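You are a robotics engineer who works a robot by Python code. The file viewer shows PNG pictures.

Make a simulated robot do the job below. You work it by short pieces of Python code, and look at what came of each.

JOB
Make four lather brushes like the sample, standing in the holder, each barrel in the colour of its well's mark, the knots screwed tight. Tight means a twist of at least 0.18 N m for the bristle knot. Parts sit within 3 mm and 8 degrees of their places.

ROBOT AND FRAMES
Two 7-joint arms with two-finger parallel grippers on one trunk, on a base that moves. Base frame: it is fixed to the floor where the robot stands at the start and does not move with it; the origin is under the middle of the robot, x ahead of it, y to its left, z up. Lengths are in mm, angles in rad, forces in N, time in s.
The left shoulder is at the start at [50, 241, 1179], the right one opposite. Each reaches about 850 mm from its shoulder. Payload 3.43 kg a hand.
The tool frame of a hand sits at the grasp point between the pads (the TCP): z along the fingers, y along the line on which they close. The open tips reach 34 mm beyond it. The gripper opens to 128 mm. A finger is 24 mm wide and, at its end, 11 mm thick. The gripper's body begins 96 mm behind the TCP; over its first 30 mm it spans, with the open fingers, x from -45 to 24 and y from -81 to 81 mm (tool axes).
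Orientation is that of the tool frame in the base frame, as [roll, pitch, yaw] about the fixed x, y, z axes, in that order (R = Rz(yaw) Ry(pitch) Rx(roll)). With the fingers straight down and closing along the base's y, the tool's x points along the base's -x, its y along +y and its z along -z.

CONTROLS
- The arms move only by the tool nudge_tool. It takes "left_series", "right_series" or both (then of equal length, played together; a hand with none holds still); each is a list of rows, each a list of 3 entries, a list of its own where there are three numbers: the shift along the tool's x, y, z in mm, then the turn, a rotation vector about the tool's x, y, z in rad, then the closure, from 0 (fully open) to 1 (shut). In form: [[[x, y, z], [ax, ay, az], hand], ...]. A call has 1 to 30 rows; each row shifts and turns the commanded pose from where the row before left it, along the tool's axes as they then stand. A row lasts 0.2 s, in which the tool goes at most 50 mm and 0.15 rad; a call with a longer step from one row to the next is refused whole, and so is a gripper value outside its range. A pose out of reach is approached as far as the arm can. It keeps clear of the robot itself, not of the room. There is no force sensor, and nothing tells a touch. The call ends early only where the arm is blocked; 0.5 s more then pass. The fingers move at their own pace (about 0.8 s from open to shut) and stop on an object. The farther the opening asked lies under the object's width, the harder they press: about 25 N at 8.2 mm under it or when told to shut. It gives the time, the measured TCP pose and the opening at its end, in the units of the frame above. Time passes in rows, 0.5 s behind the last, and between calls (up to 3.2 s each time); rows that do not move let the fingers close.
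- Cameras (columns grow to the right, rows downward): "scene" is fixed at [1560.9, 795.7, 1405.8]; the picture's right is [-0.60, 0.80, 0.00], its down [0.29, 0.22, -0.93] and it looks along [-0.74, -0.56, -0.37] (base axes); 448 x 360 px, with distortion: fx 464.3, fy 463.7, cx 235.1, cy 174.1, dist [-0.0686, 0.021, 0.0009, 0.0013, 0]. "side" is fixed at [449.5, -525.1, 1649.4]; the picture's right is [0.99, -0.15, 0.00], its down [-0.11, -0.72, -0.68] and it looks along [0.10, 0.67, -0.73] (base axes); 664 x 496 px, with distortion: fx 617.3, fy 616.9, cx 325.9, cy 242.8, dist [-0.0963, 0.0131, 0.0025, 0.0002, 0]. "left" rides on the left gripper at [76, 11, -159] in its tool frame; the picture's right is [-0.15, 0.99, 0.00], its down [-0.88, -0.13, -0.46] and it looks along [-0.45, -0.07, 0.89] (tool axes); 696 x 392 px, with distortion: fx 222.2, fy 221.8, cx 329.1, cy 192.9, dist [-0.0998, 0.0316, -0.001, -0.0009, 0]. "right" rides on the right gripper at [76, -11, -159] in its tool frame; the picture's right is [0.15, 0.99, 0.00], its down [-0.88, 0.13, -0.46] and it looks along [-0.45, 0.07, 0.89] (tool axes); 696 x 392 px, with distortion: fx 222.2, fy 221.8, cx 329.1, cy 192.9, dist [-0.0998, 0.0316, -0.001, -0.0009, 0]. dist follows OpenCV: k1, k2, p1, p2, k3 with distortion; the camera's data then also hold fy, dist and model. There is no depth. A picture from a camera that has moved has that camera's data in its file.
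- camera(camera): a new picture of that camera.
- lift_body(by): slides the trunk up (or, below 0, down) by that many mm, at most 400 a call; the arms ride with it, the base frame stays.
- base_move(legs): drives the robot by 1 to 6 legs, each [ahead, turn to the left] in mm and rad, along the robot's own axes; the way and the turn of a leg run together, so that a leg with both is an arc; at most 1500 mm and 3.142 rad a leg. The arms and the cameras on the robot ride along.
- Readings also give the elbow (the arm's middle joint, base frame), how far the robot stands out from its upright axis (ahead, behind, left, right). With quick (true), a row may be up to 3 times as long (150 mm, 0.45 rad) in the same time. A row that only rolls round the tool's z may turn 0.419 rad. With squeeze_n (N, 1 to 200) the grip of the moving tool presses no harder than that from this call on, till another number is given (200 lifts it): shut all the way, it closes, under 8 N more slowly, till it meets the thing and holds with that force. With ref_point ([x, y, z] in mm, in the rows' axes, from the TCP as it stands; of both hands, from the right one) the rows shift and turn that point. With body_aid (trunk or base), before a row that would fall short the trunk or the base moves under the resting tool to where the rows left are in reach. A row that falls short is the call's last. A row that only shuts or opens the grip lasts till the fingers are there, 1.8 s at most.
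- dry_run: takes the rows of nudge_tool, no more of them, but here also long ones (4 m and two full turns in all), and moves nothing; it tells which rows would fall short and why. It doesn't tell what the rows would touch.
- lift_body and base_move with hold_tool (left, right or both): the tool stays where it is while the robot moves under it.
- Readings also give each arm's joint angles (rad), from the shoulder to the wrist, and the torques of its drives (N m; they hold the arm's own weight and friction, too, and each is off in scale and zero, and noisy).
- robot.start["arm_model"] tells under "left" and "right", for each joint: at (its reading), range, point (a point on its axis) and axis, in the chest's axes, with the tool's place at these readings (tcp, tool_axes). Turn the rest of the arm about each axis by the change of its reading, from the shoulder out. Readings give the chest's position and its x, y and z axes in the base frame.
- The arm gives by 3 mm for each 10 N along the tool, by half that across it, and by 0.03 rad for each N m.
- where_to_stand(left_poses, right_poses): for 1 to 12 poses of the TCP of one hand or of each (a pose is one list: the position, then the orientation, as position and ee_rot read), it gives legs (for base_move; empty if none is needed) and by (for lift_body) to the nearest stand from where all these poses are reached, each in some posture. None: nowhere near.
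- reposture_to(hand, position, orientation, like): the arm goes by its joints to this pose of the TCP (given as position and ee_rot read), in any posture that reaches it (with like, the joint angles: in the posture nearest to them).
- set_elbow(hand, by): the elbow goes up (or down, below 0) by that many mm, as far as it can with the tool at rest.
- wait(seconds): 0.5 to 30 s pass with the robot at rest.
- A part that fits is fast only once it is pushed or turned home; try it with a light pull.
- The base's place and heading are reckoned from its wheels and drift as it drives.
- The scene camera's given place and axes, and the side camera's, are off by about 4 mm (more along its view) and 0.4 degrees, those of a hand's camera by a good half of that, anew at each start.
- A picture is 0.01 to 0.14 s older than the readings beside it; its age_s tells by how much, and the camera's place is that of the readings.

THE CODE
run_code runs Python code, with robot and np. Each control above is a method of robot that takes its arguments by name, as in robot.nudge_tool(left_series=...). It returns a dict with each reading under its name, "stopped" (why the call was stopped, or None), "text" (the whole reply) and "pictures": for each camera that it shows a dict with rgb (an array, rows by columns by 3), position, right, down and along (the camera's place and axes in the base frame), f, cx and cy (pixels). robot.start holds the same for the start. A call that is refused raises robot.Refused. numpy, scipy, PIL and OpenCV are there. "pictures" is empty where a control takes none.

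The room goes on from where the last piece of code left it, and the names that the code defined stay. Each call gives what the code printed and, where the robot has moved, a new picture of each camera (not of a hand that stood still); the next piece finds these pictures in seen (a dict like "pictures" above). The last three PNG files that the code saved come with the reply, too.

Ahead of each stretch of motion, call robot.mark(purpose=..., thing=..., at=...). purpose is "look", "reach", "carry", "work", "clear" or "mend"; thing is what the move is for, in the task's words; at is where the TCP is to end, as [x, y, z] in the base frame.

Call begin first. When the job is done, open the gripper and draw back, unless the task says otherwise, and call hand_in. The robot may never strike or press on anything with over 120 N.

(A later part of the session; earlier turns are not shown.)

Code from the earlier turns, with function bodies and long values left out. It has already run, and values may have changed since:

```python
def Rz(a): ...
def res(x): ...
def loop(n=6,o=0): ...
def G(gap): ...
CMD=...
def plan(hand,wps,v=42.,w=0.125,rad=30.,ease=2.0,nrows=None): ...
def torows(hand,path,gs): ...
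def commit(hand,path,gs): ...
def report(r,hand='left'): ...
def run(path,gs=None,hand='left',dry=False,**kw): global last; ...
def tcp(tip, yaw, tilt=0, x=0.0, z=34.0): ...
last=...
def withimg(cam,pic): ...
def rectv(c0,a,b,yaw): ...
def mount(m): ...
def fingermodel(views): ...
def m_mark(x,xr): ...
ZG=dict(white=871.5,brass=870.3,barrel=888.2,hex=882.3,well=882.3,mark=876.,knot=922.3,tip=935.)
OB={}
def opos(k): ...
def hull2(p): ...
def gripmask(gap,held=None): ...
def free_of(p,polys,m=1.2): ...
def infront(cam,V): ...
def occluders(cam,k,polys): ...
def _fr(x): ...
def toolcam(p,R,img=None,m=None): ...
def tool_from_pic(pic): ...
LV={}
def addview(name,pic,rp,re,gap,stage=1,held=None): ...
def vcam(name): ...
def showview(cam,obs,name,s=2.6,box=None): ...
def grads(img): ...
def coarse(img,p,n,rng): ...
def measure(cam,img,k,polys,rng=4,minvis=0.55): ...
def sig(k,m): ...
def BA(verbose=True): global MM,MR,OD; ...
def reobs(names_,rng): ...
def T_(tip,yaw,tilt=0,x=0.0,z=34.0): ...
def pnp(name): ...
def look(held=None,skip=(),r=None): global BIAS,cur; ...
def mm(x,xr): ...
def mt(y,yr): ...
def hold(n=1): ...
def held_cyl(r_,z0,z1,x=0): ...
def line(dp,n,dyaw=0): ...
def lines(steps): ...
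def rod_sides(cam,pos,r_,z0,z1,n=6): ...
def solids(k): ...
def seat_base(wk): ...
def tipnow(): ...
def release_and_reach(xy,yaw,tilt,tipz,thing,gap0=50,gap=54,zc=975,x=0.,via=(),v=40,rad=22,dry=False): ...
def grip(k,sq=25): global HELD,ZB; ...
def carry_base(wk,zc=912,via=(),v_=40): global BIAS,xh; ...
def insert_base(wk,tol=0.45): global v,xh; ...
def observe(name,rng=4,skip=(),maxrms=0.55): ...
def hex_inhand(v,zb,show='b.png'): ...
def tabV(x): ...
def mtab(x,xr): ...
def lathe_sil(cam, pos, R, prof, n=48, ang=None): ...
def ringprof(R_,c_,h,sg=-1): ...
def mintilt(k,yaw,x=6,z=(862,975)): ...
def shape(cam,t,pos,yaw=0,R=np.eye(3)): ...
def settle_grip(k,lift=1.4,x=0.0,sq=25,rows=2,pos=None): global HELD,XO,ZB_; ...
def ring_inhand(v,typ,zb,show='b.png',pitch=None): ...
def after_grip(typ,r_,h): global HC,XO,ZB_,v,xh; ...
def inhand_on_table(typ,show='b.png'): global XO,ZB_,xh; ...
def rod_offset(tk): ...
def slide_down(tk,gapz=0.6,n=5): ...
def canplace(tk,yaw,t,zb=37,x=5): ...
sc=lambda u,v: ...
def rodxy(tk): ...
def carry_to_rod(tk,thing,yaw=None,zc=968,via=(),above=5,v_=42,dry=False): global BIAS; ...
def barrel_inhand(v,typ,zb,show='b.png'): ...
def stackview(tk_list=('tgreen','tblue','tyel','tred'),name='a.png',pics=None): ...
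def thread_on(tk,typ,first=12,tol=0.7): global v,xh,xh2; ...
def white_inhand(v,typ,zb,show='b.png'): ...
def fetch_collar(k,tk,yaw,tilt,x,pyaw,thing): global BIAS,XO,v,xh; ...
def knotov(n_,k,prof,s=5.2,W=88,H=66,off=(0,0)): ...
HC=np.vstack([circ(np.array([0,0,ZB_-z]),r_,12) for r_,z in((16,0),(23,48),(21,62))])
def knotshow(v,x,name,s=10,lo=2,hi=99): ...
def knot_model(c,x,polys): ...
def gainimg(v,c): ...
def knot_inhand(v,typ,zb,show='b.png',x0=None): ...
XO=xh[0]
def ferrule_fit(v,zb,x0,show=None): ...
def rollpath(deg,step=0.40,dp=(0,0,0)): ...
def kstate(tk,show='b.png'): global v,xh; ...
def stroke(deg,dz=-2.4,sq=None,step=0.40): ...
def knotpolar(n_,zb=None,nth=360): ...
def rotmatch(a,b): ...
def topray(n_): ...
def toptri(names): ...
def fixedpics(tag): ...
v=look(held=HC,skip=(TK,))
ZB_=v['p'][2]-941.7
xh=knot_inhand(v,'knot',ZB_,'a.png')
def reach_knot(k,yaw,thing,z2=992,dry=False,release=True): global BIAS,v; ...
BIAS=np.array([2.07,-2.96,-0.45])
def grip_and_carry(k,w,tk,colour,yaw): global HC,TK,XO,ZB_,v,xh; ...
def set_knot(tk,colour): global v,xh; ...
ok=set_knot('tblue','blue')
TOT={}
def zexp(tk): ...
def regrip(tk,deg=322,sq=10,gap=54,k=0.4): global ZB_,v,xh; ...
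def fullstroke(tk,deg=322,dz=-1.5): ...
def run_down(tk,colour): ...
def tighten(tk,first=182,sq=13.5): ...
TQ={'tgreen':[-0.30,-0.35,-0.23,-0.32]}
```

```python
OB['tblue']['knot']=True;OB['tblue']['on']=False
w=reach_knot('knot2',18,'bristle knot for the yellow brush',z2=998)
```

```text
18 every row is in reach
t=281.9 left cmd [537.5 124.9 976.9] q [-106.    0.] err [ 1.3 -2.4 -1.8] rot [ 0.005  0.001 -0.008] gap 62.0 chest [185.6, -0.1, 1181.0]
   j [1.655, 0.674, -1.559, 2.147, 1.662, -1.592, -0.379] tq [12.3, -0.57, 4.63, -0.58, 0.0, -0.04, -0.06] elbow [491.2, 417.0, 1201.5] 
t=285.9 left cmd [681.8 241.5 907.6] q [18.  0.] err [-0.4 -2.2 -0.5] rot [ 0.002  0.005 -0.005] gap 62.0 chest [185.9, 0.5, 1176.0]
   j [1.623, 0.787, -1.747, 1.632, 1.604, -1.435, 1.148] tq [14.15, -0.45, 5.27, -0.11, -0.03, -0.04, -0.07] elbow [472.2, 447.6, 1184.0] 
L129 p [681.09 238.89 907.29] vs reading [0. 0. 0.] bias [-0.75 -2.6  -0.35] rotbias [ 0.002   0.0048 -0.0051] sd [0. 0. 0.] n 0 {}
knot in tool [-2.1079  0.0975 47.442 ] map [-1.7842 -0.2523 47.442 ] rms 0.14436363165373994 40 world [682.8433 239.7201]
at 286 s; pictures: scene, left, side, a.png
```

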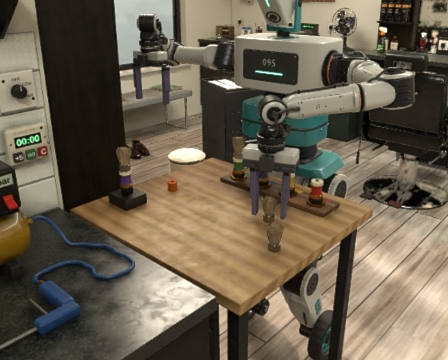

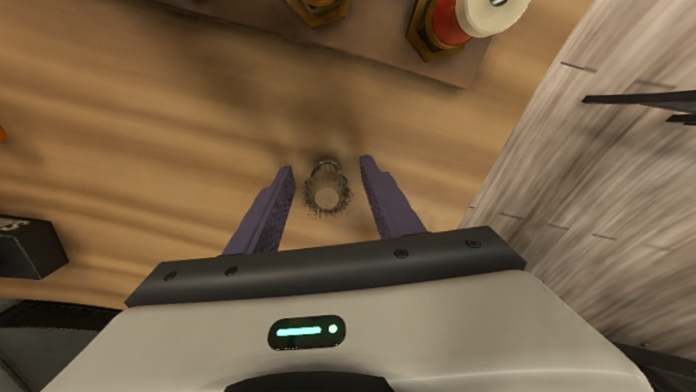

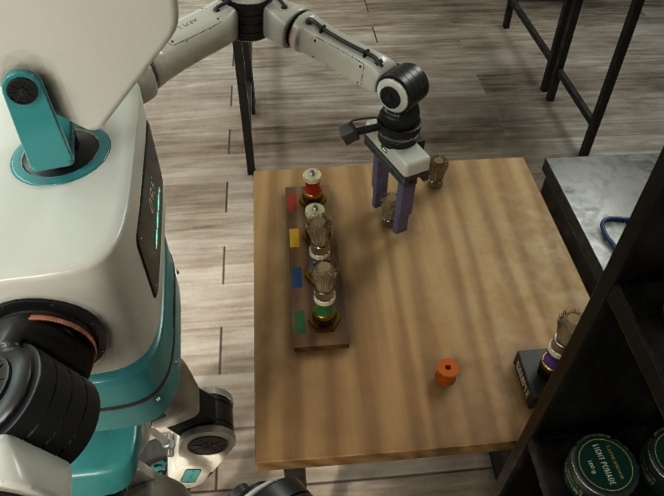

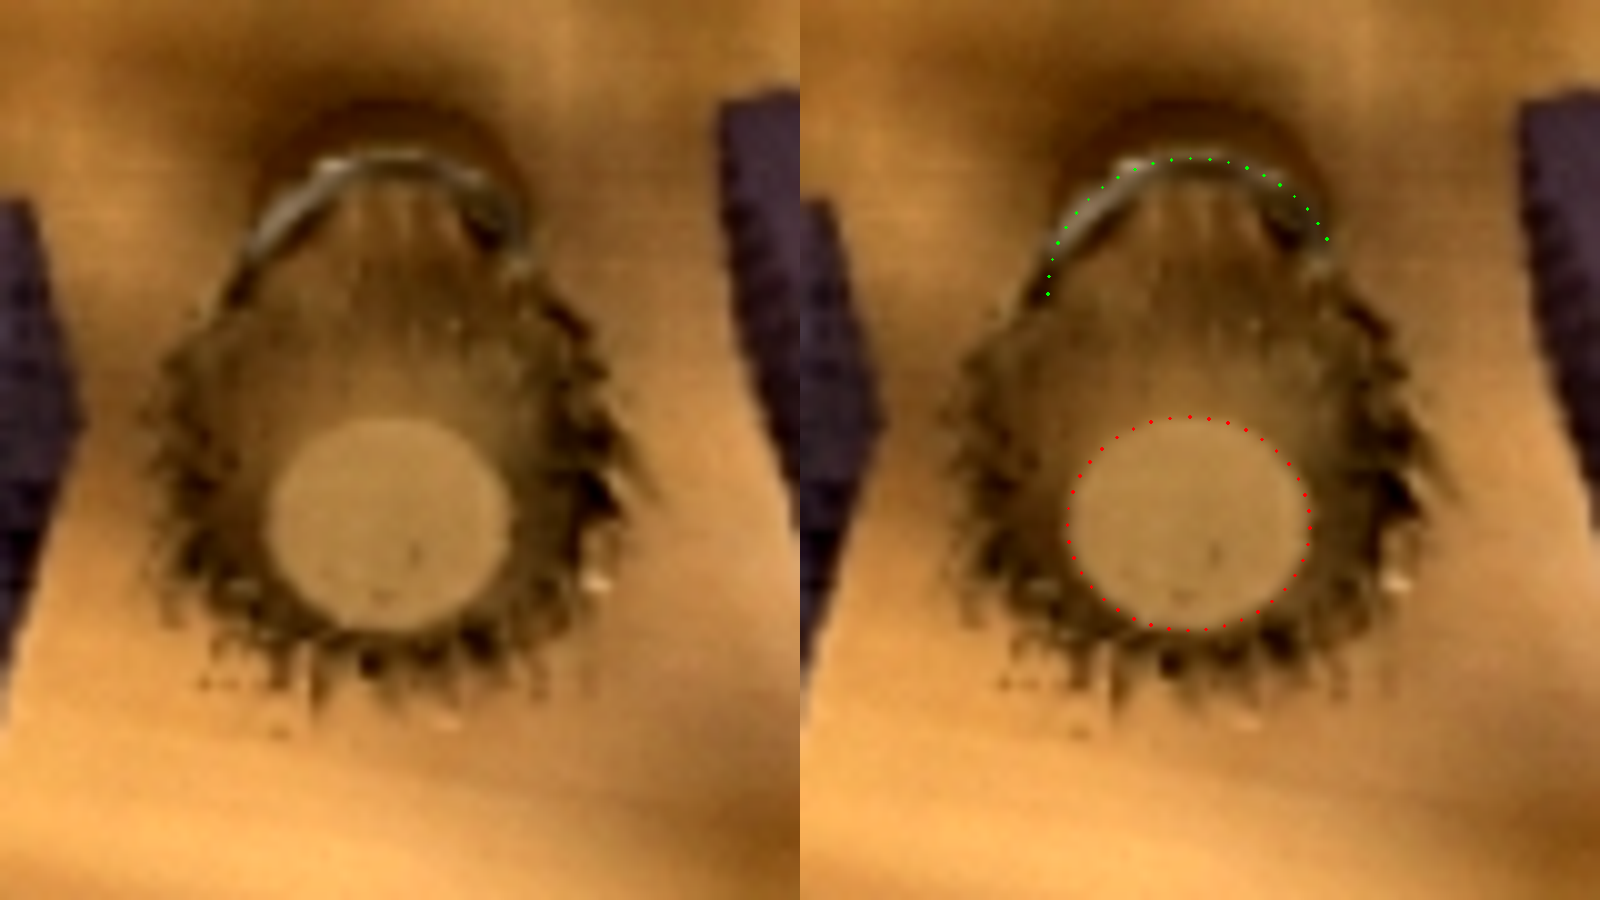

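```python
def meanbias(xy):
    B=np.array([v_['p']-v_['cp'] for v_ in LV.values() if 'cp' in v_ and np.linalg.norm(v_['p'][:2]-xy)<25]);print(len(B),'bias',B.mean(0),B.std(0));return B.mean(0)
def carry_to_rod(tk,thing,yaw=None,zc=968,via=(),above=5,v_=42,dry=False):
    global BIAS
    c=CMD['left'];q=c['q'];b0=c['p']+BIAS+c['R']@np.array([XO,0,ZB_]);w=rodxy(tk)
    w0=T_([b0[0],b0[1],zc],q[0]+0.2*(yaw-q[0]),q[1],XO,ZB_);B0=BIAS
    BIAS=0.5*(meanbias(w)+np.array([1.2,-2.3,0.3]))
    pa=plan('left',[w0,T_([*w,zc],yaw,q[1],XO,ZB_),T_([*w,ZG['tip']+above],yaw,q[1],XO,ZB_)],v=v_,w=0.138,rad=[28,12])
    d=run(pa,dry=True);print(len(pa),d)
    if dry or not d.startswith('every'): BIAS=B0;return None
    robot.mark(purpose='carry',thing=thing,at=[float(w[0]),float(w[1]),float(944.7+ZB_)])
    return run(pa)
e=grip_and_carry('knot2',w,'tyel','yellow',92)
```

```text
settle [ 1.8135  0.5447 -8.8497]
t=288.3 left cmd [683.7 242.  898.8] q [18.  0.] err [-1.2 -1.9  1.4] rot [0.001 0.003 0.002] gap 36.7 chest [185.9, 0.5, 1176.0]
   j [1.607, 0.782, -1.749, 1.616, 1.592, -1.421, 1.148] tq [14.02, -1.02, 5.07, -0.35, 0.01, -0.07, -0.03] elbow [470.4, 447.2, 1180.1] 
expected underside in tool [-0.0181 -0.0153 38.5999]
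L130 p [683.18 240.02 899.29] vs reading [0. 0. 0.] bias [-0.47 -2.01  0.5 ] rotbias [0.0011 0.0033 0.0035] sd [0. 0. 0.] n 0 {}
knot top in hand [ 0.8767  0.0465 39.4496  9.1144] 0.141497943747507 40
13 bias [ 0.4965 -0.7247  0.7235] [0.7389 0.6612 0.847 ]
13 every row is in reach
t=291.3 left cmd [543.6 214.  990.3] q [92.  0.] err [ 1.1 -3.1 -1.2] rot [ 0.004  0.002 -0.001] gap 36.7 chest [185.3, 0.8, 1179.7]
   j [1.826, 0.97, -1.695, 2.197, 1.738, -1.559, 2.824] tq [10.49, -1.8, 4.53, -1.23, 0.08, -0.03, -0.07] elbow [422.4, 484.6, 1227.1] 
L131 p [544.4  210.6  989.11] vs reading [-0.47 -0.15  0.33] bias [ 0.77 -3.39 -1.18] rotbias [ 0.003   0.0021 -0.001 ] sd [0.27 0.26 0.62] n 2 {'myel': [0.04, 0.58]}
knot top in hand [ 0.7804  0.0062 39.4496  9.1225] 0.18812095189975805 38
ferrule foot in hand [ 1.13   -0.2274] 0.16847037629388456 23
hole - rod tip [-0.1748 -1.6599  1.8017]
rod [544.5152 211.5991] ["left joints allow a turn about the tool's z of: [5.76, -0.175]"]
at 291 s; pictures: scene, left, side, b.png, c.png, a.png
```

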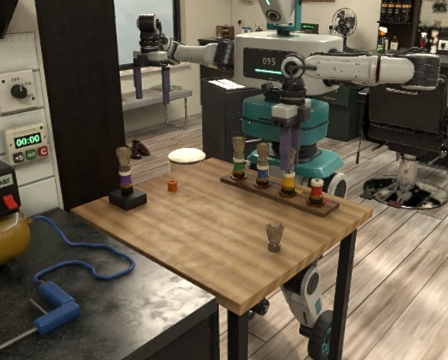

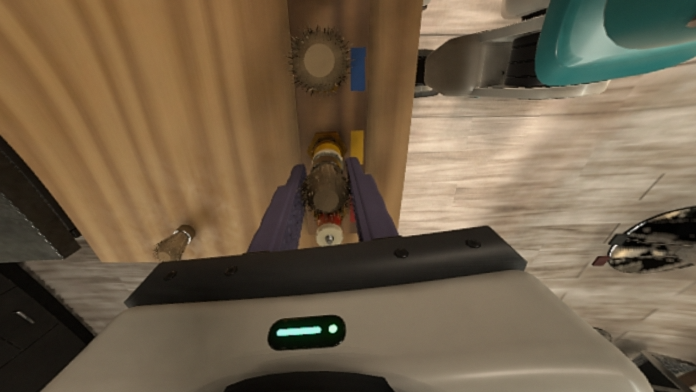

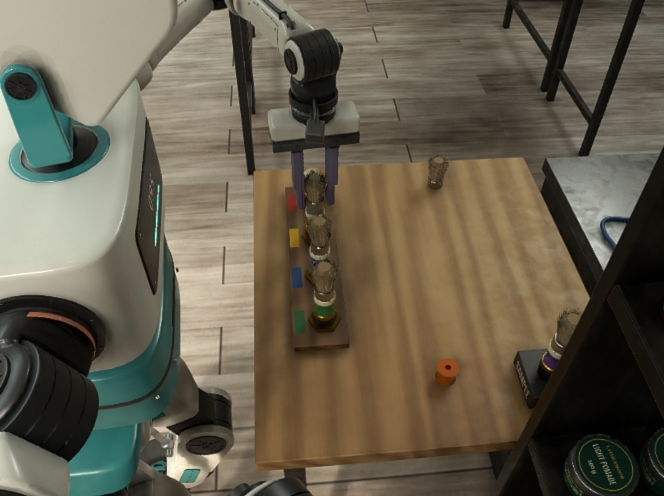

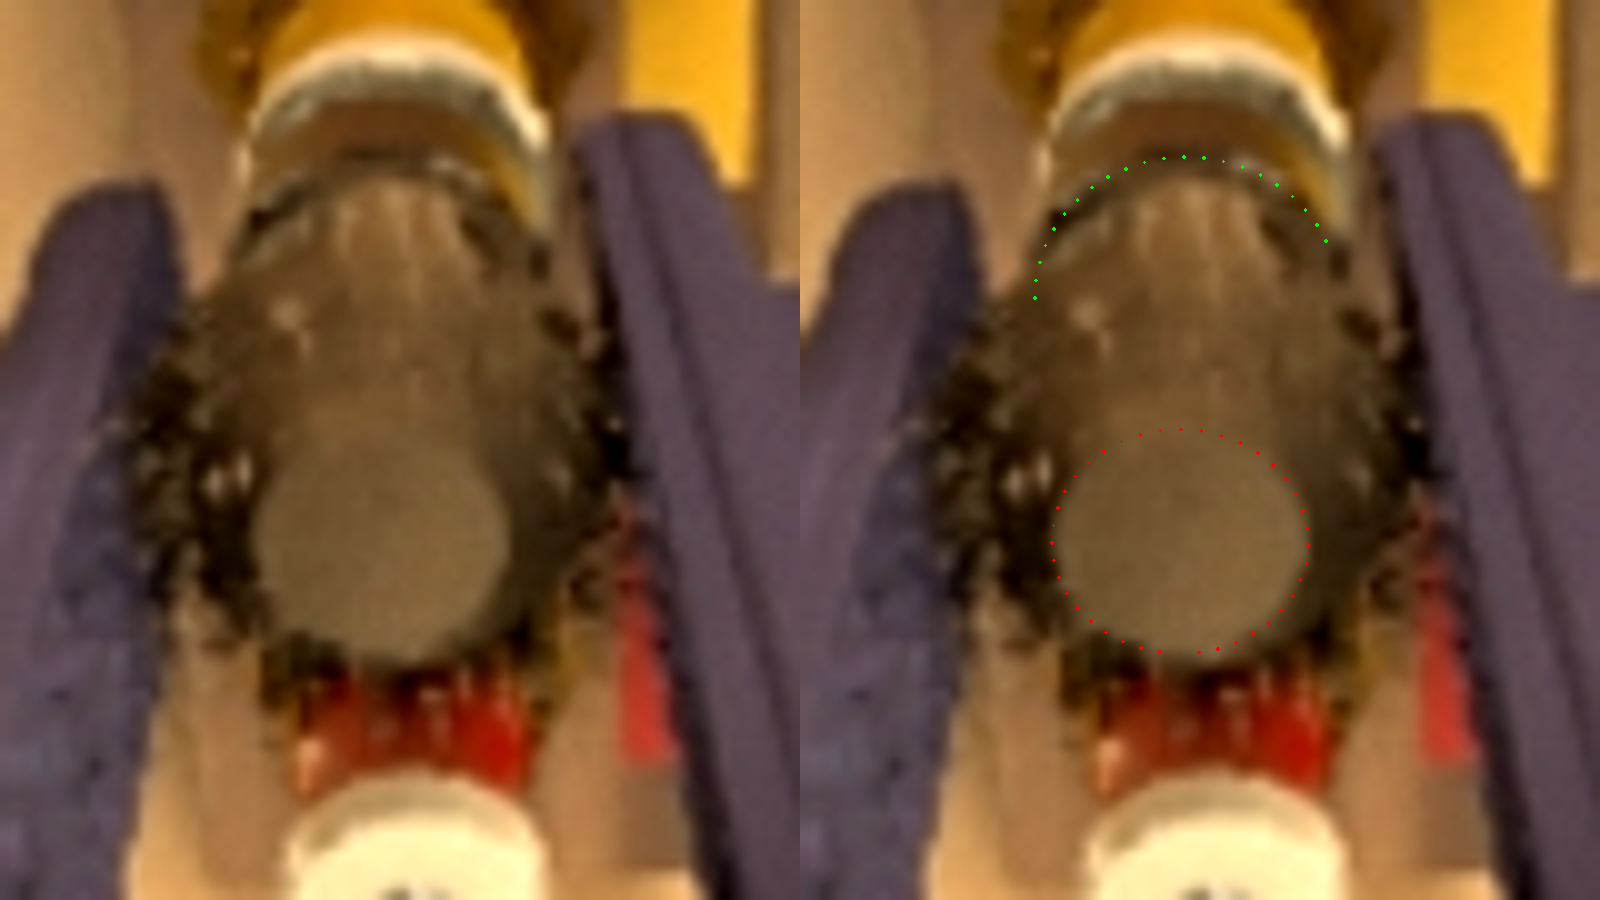

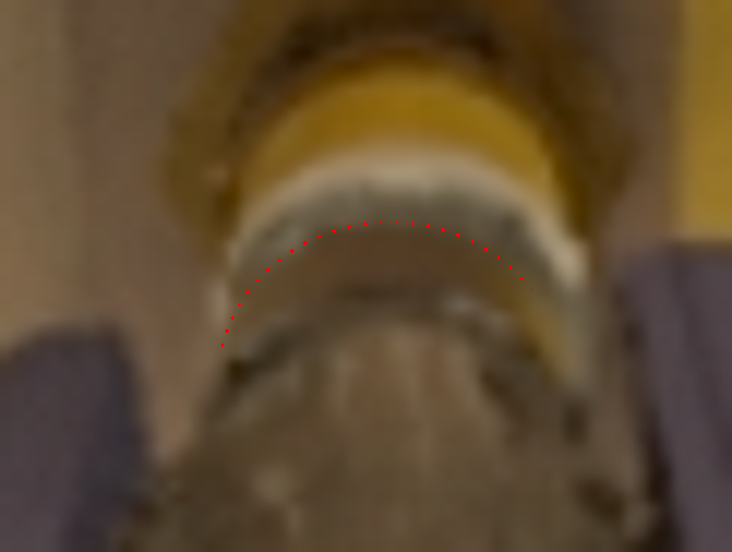

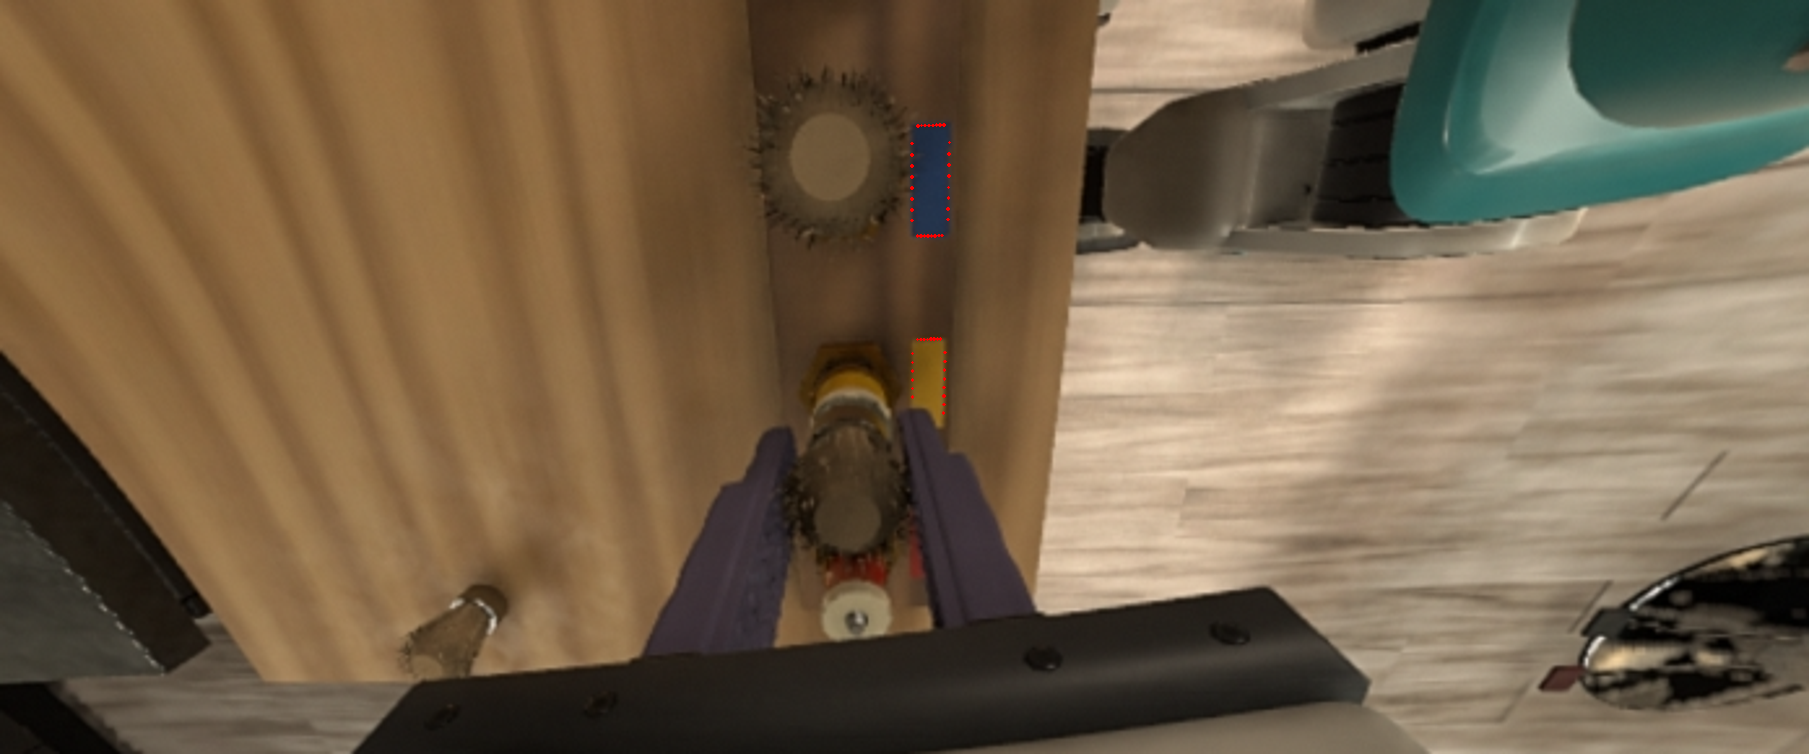

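```python
ok=set_knot('tyel','yellow');print(ok)
if ok: run_down('tyel','yellow')
```

```text
hole - rod tip [-0.1748 -1.6599  1.8017]
t=291.7 left cmd [543.8 215.3 990.3] q [92.  0.] err [ 0.2 -2.4 -1.3] rot [ 0.002  0.002 -0.003] gap 36.7 chest [185.2, 0.9, 1179.6]
   j [1.824, 0.976, -1.695, 2.197, 1.738, -1.56, 2.819] tq [10.33, -0.96, 4.3, -0.96, -0.01, -0.02, -0.04] elbow [419.8, 487.0, 1224.2] 
L132 p [544.45 212.17 989.06] vs reading [-0.15  0.1   0.21] bias [ 0.67 -3.14 -1.24] rotbias [ 0.0017  0.0011 -0.0023] sd [0.26 0.24 0.61] n 2 {}
hole - rod tip [-0.0865 -0.1372  1.7488]
t=292.5 left cmd [543.8 215.4 982.9] q [92.  0.] err [ 0.3 -3.4  2.1] rot [ 0.004  0.002 -0.003] gap 36.7 chest [184.9, 0.8, 1179.7]
   j [1.813, 0.974, -1.7, 2.197, 1.723, -1.552, 2.82] tq [9.19, -0.95, 3.6, -0.57, -0.09, 0.28, -0.07] elbow [422.4, 487.7, 1222.6] 
L133 p [544.86 211.83 985.18] vs reading [-0.16 -0.33  0.27] bias [ 1.03 -3.57  2.23] rotbias [ 0.0027  0.0018 -0.0015] sd [0.26 0.25 0.61] n 2 {}
knot top in hand [ 0.7817 -0.0082 39.4496  9.104 ] 0.16478727904023865 35
hole - rod tip [ 0.3087 -0.4463 -2.1339]
underside 945.7242835751445 moved in hand [ 0.0013 -0.0143]
True
t=295.9 left cmd [543.8 215.4 982.2] q [-230.    0.] err [ 2.3 -2.6 -0. ] rot [-0.005  0.003 -0.004] gap 36.7 chest [185.8, 0.9, 1182.6]
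   j [1.651, 0.986, -1.527, 2.199, 1.676, -1.63, -2.8] tq [9.7, 0.25, 3.52, -0.99, -0.23, -0.46, -0.05] elbow [422.8, 490.1, 1198.5] 
L134 p [545.12 212.84 982.84] vs reading [-0.58  0.16 -0.2 ] bias [ 1.3  -2.56  0.59] rotbias [-0.0046  0.0026 -0.0044] sd [0.29 0.25 0.47] n 3 {'knot1': [0.82, 1.84]}
knot top in hand [ 0.7648 -0.0528 39.4496  9.158 ] 0.17079817028456928 35
hole - rod tip [ 1.0377  0.502  -4.4669]
yaw -230.0 underside 943.39 by reading 943.59 j7 -2.8 tq7 -0.05
TOTAL 322 expected underside 943.58
t=301.2 left cmd [543.6 214.9 981.3] q [92.  0.] err [ 1.2 -0.8  0.1] rot [ 0.003  0.004 -0.006] gap 37.5 chest [184.9, 0.9, 1177.5]
   j [1.829, 0.974, -1.721, 2.197, 1.728, -1.543, 2.812] tq [10.79, -1.4, 4.33, -0.92, 0.0, -0.01, -0.02] elbow [421.9, 489.6, 1222.8] 
L135 p [544.86 212.76 982.06] vs reading [-0.63 -0.34  0.21] bias [ 1.27 -2.14  0.78] rotbias [ 0.0029  0.0043 -0.0054] sd [0.26 0.24 0.6 ] n 2 {}
knot top in hand [ 0.3953 -0.0475 38.4801  9.2021] 0.24422900516183216 34
hole - rod tip [ 0.236   0.8823 -4.2772]
t=304.7 left cmd [543.6 214.9 979.8] q [-230.    0.] err [ 1.  -2.3 -0.7] rot [ 0.002 -0.004 -0.008] gap 37.4 chest [185.9, 0.1, 1177.0]
   j [1.674, 0.983, -1.546, 2.206, 1.677, -1.625, -2.793] tq [9.79, -0.44, 3.9, -0.63, -0.06, 0.03, -0.07] elbow [423.3, 488.6, 1197.4] 
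L136 p [544.63 212.14 979.76] vs reading [ 0.17  0.15 -0.06] bias [ 1.05 -2.76 -0.02] rotbias [ 0.0023 -0.0047 -0.007 ] sd [0.27 0.24 0.45] n 3 {'knot1': [-0.32, 0.69]}
knot top in hand [ 0.3032 -0.2278 38.4801  9.2803] 0.1615903986336326 37
hole - rod tip [ 0.6686  0.5393 -6.5779]
yaw -230.0 underside 941.28 by reading 941.34 j7 -2.793 tq7 -0.07
TOTAL 644 expected underside 942.46
t=310.0 left cmd [543.5 214.7 980.2] q [92.  0.] err [ 1.5 -0.7 -2.7] rot [-0.004  0.    -0.   ] gap 37.9 chest [185.3, 0.7, 1180.2]
   j [1.808, 0.983, -1.716, 2.203, 1.709, -1.532, 2.813] tq [10.77, -0.88, 4.36, -0.81, 0.03, -0.02, 0.0] elbow [420.0, 487.6, 1221.6] 
L137 p [544.68 213.31 978.22] vs reading [-0.71 -0.35  0.24] bias [ 1.15 -1.38 -1.94] rotbias [-0.0031 -0.0003 -0.0016] sd [0.26 0.23 0.6 ] n 2 {}
knot top in hand [ 0.9411 -0.1797 35.7565  9.426 ] 0.2877176725997776 35
hole - rod tip [ 0.3899  0.6656 -5.3912]
t=313.4 left cmd [543.5 214.7 978.7] q [-230.    0.] err [ 0.5 -2.  -0.8] rot [ 0.005 -0.006 -0.007] gap 37.9 chest [184.5, 0.6, 1176.8]
   j [1.682, 0.981, -1.564, 2.206, 1.674, -1.616, -2.789] tq [9.84, -0.75, 3.85, -0.38, 0.13, 0.02, -0.06] elbow [426.1, 489.7, 1197.6] 
L138 p [544.16 212.18 977.59] vs reading [-0.27  0.16 -0.06] bias [ 0.62 -2.51 -1.08] rotbias [ 0.0051 -0.0048 -0.0059] sd [0.31 0.31 0.48] n 2 {}
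knot top in hand [ 1.7106  0.0611 35.7565  9.1181] 0.09226885893979961 29
hole - rod tip [ 0.8623 -0.5948 -6.0305]
yaw -230.0 underside 941.83 by reading 941.89 j7 -2.789 tq7 -0.06
TOTAL 966 expected underside 941.35
t=318.6 left cmd [543.7 214.5 979. ] q [92.  0.] err [ 0.2 -1.3 -1.7] rot [ 0.004 -0.002 -0.008] gap 37.1 chest [186.0, -0.9, 1181.7]
   j [1.796, 0.976, -1.707, 2.204, 1.7, -1.541, 2.819] tq [10.55, -1.33, 4.44, -0.86, 0.04, -0.02, 0.01] elbow [425.1, 486.8, 1218.5] 
L139 p [544.65 212.41 977.12] vs reading [-0.05  0.33  0.08] bias [ 0.97 -2.05 -1.93] rotbias [ 0.0039 -0.0021 -0.0072] sd [0.25 0.23 0.6 ] n 2 {}
knot top in hand [ 0.7678 -0.0244 35.7739  9.072 ] 0.12452943208819588 37
hole - rod tip [ 0.2536  0.1831 -6.5149]
t=322.0 left cmd [543.7 214.5 977.5] q [-230.    0.] err [ 1.9 -3.2 -2.1] rot [-0.006  0.001 -0.004] gap 37.1 chest [184.3, 0.1, 1178.2]
   j [1.663, 0.983, -1.555, 2.201, 1.67, -1.613, -2.798] tq [10.46, 0.09, 4.6, -1.18, -0.35, -0.22, -0.08] elbow [422.7, 488.5, 1194.8] 
L140 p [545.3  211.57 975.85] vs reading [-0.56  0.37  0.06] bias [ 1.63 -2.89 -1.7 ] rotbias [-0.0043  0.0013 -0.0058] sd [0.28 0.25 0.44] n 3 {'knot1': [0.32, 0.57]}
knot top in hand [ 0.5886  0.0213 35.7739  9.1253] 0.18687825394837948 37
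hole - rod tip [ 1.1012 -0.6505 -7.7827]
yaw -230.0 underside 940.08 by reading 940.01 j7 -2.798 tq7 -0.08
TOTAL 1288 expected underside 940.23
at 322 s; pictures: scene, left, side, a.png, b.png
```

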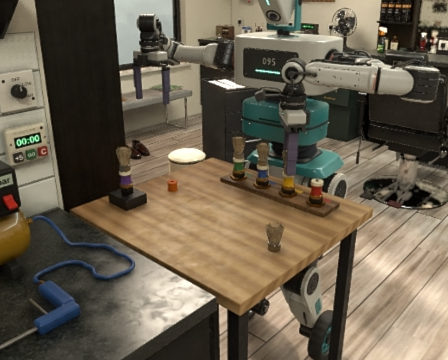

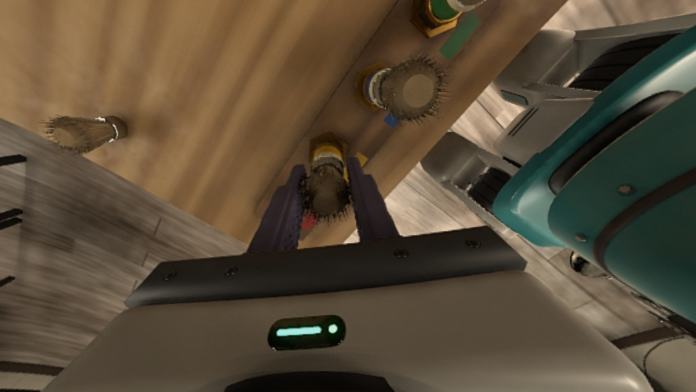

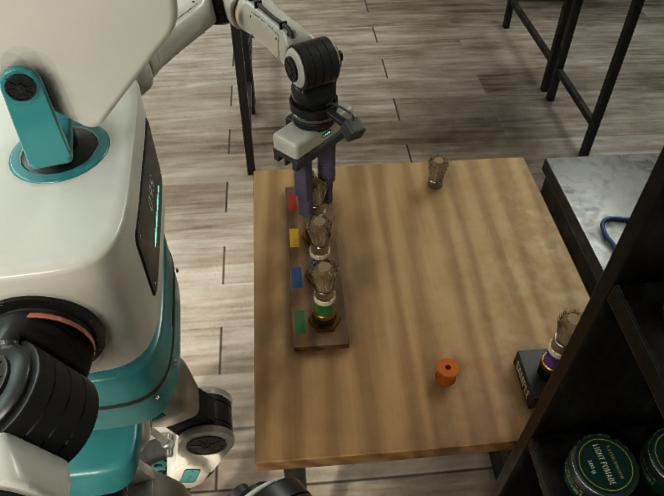

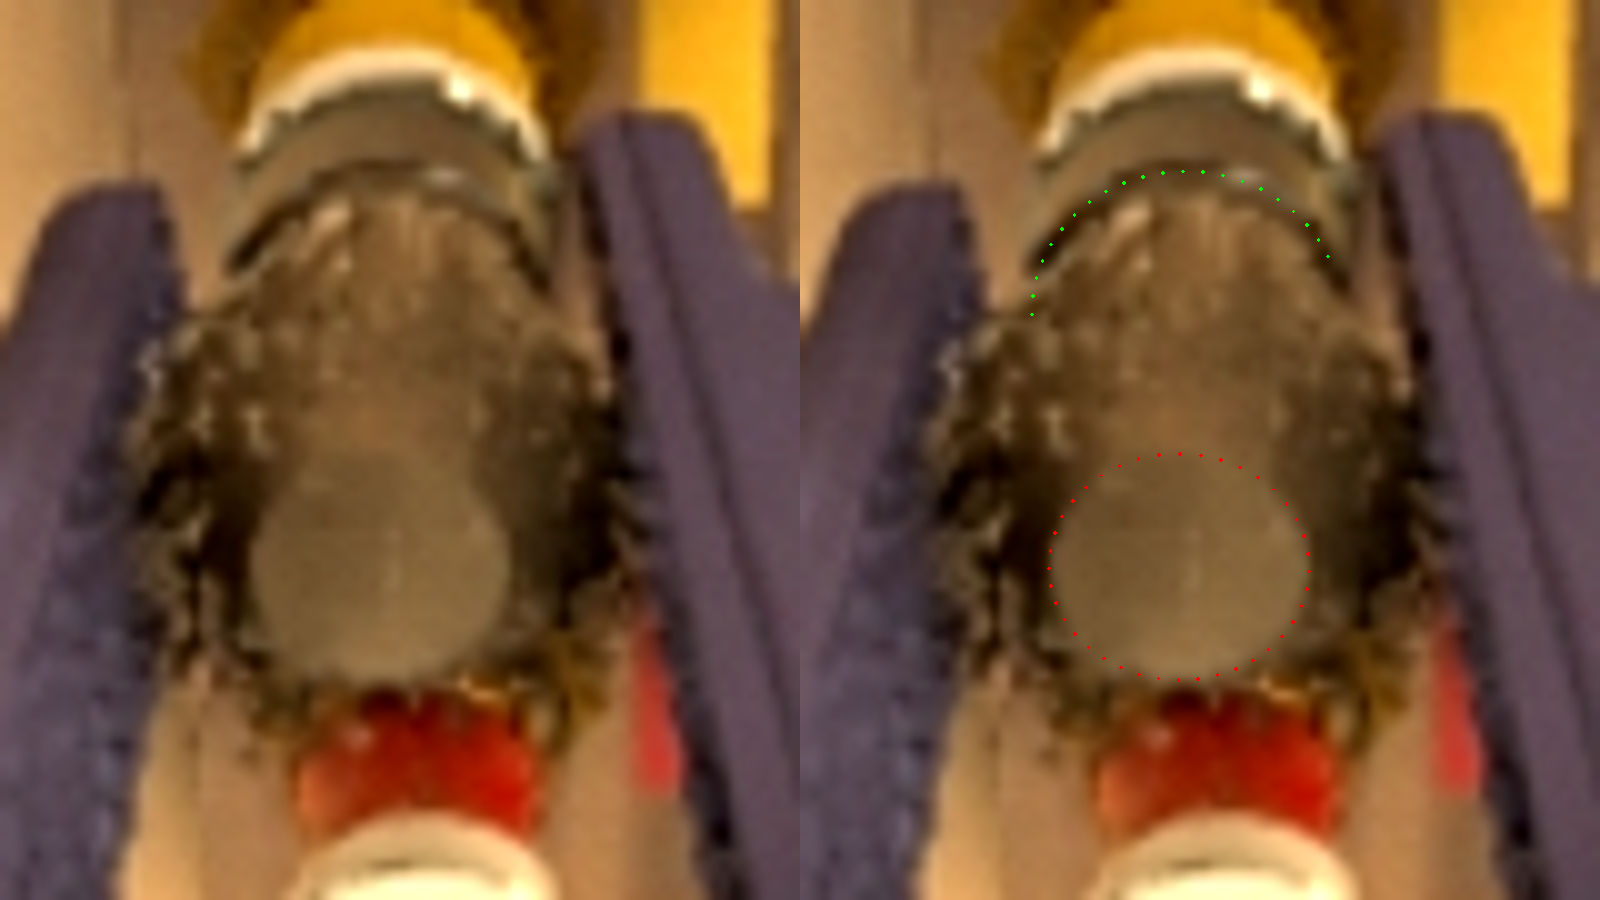

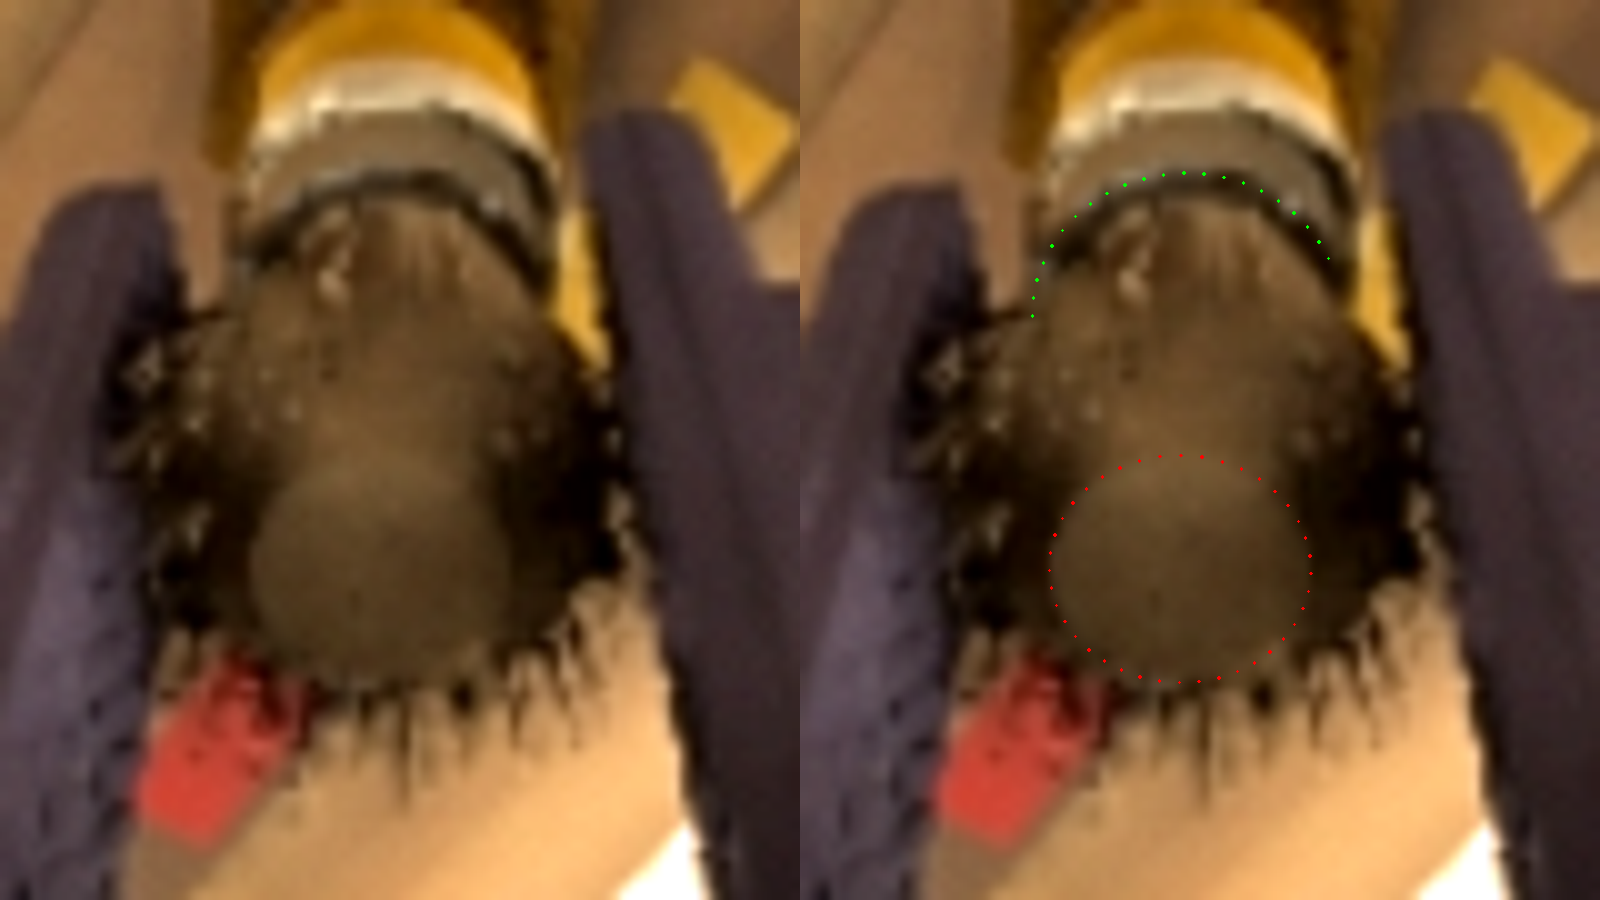

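```python
TQ['tyel']=tighten('tyel')
```

```text
t=327.3 left cmd [543.4 214.5 977.9] q [92.  0.] err [ 1.5 -2.4 -2.6] rot [ 0.002  0.002 -0.009] gap 37.1 chest [185.4, 0.7, 1176.4]
   j [1.824, 0.972, -1.73, 2.201, 1.717, -1.532, 2.813] tq [10.78, -0.85, 4.26, -0.36, -0.03, 0.08, -0.06] elbow [420.7, 483.3, 1217.0] 
L141 p [544.64 212.46 975.79] vs reading [-0.82  0.48  0.1 ] bias [ 1.28 -2.   -2.14] rotbias [ 0.0029  0.0023 -0.0092] sd [0.25 0.23 0.59] n 2 {}
knot top in hand [ 0.7185  0.0388 35.5578  9.0796] 0.10431709809118657 30
hole - rod tip [ 0.025   0.2495 -7.6323]
t=330.1 left cmd [543.4 214.5 976.9] q [-90.   0.] err [-0.1 -2.3 -1.4] rot [ 0.004 -0.001  0.003] gap 37.8 chest [185.2, 0.3, 1178.6]
   j [1.707, 0.979, -1.606, 2.204, 1.677, -1.592, -0.34] tq [9.57, -0.75, 4.01, 0.41, 0.1, -0.13, -0.37] elbow [423.2, 486.5, 1203.1] 
L142 p [544.07 211.86 975.19] vs reading [ 0.02 -0.27  0.34] bias [ 0.71 -2.61 -1.74] rotbias [0.0036 0.0007 0.0028] sd [0.26 0.24 0.62] n 3 {'myel': [0.27, 0.77], 'tred': [1.04, 0.86]}
knot top in hand [-0.4186 -0.0772 35.5578  9.1303] 0.19433246335303594 37
hole - rod tip [-0.5475 -0.0339 -8.227 ]
yaw -90.0 underside 939.63 by reading 939.29 j7 -0.34 tq7 -0.37
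TOTAL 1470
torque readings [-0.37, -0.24]
at 331 s; pictures: scene, left, side, a.png, b.png
```

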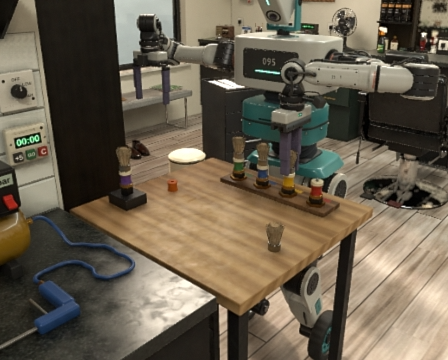

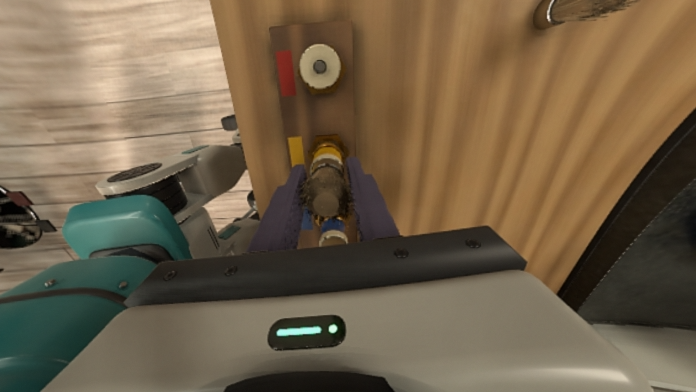

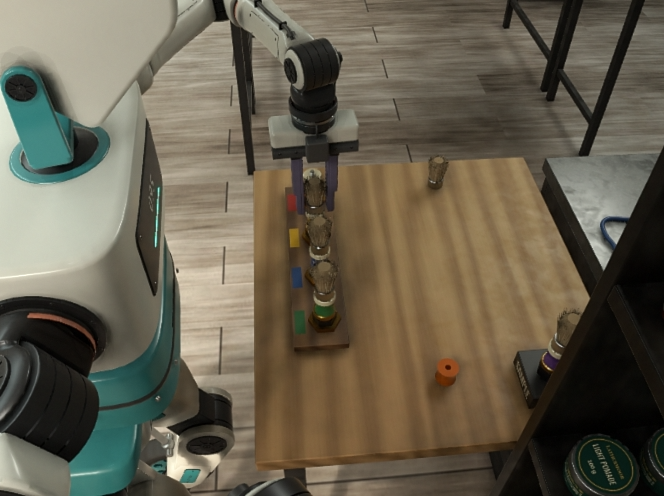

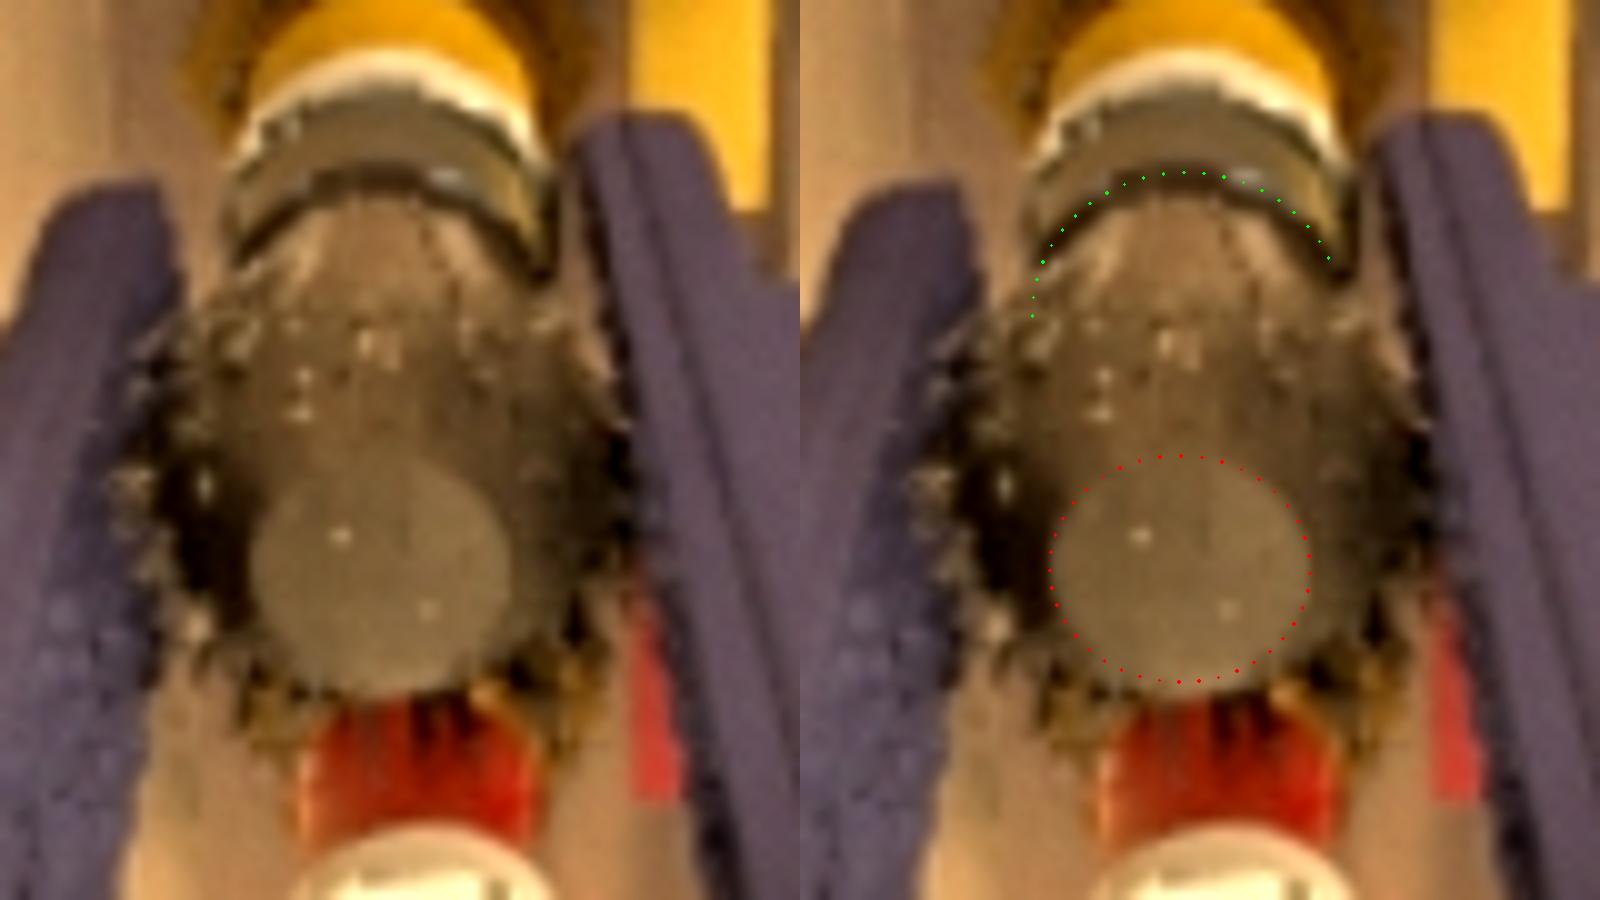

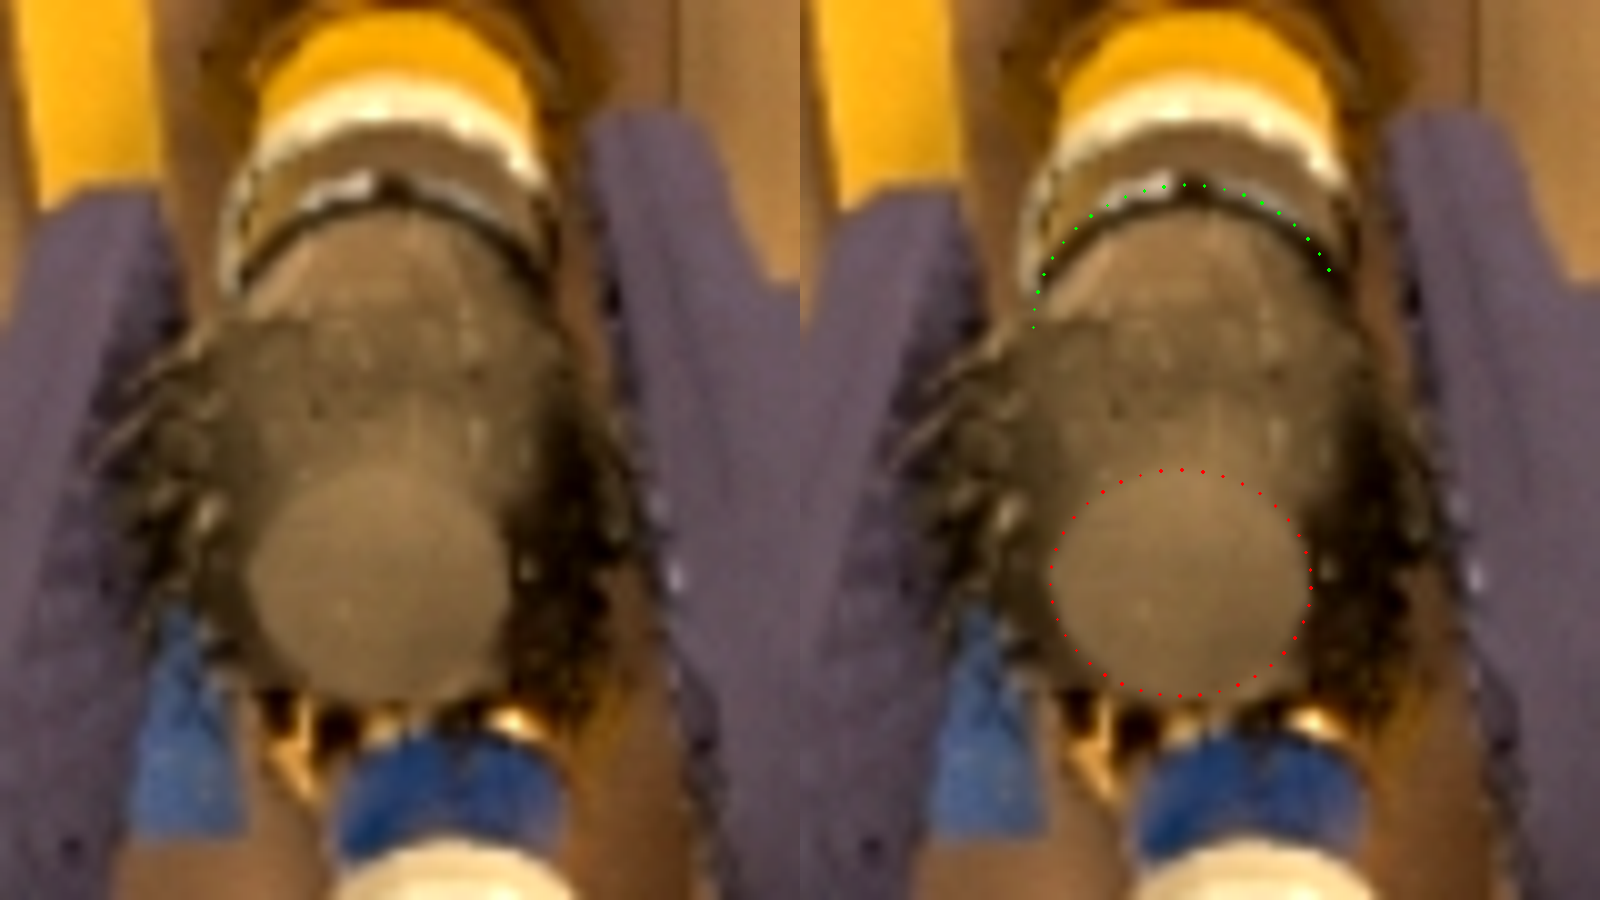

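```python
OB['tyel']['knot']=True;OB['tyel']['on']=False
w=reach_knot('knot1',24,'bristle knot for the red brush',z2=992)
```

```text
17 every row is in reach
t=331.1 left cmd [543.4 214.5 976.9] q [-90.   0.] err [ 0.4 -2.  -3.3] rot [ 0.005 -0.001 -0.007] gap 61.6 chest [185.2, 0.5, 1178.5]
   j [1.705, 0.979, -1.607, 2.206, 1.674, -1.592, -0.347] tq [10.43, -0.94, 4.42, -0.48, -0.03, 0.0, -0.05] elbow [422.0, 485.9, 1203.6] 
t=335.0 left cmd [792.3 329.2 907.6] q [24.  0.] err [ 1.6 -3.6 -0.4] rot [ 0.002  0.002 -0.008] gap 61.6 chest [185.3, -0.1, 1179.4]
   j [1.567, 0.593, -1.717, 0.911, 1.656, -1.456, 0.726] tq [17.02, 0.26, 3.85, -0.27, -0.05, 0.06, -0.08] elbow [507.3, 394.9, 1175.9] 
L143 p [793.83 325.67 907.88] vs reading [-0.17  0.29 -0.04] bias [ 1.55 -3.54  0.24] rotbias [ 0.0022  0.0023 -0.0076] sd [0.56 0.54 0.63] n 1 {'knot1': [0.9, -0.27]}
knot in tool [-0.2015  1.2868 48.0471] map [ 0.0871  1.3887 48.0471] rms 0.12575794090608597 39 world [793.391  327.0336]
at 335 s; pictures: scene, left, side, a.png
```

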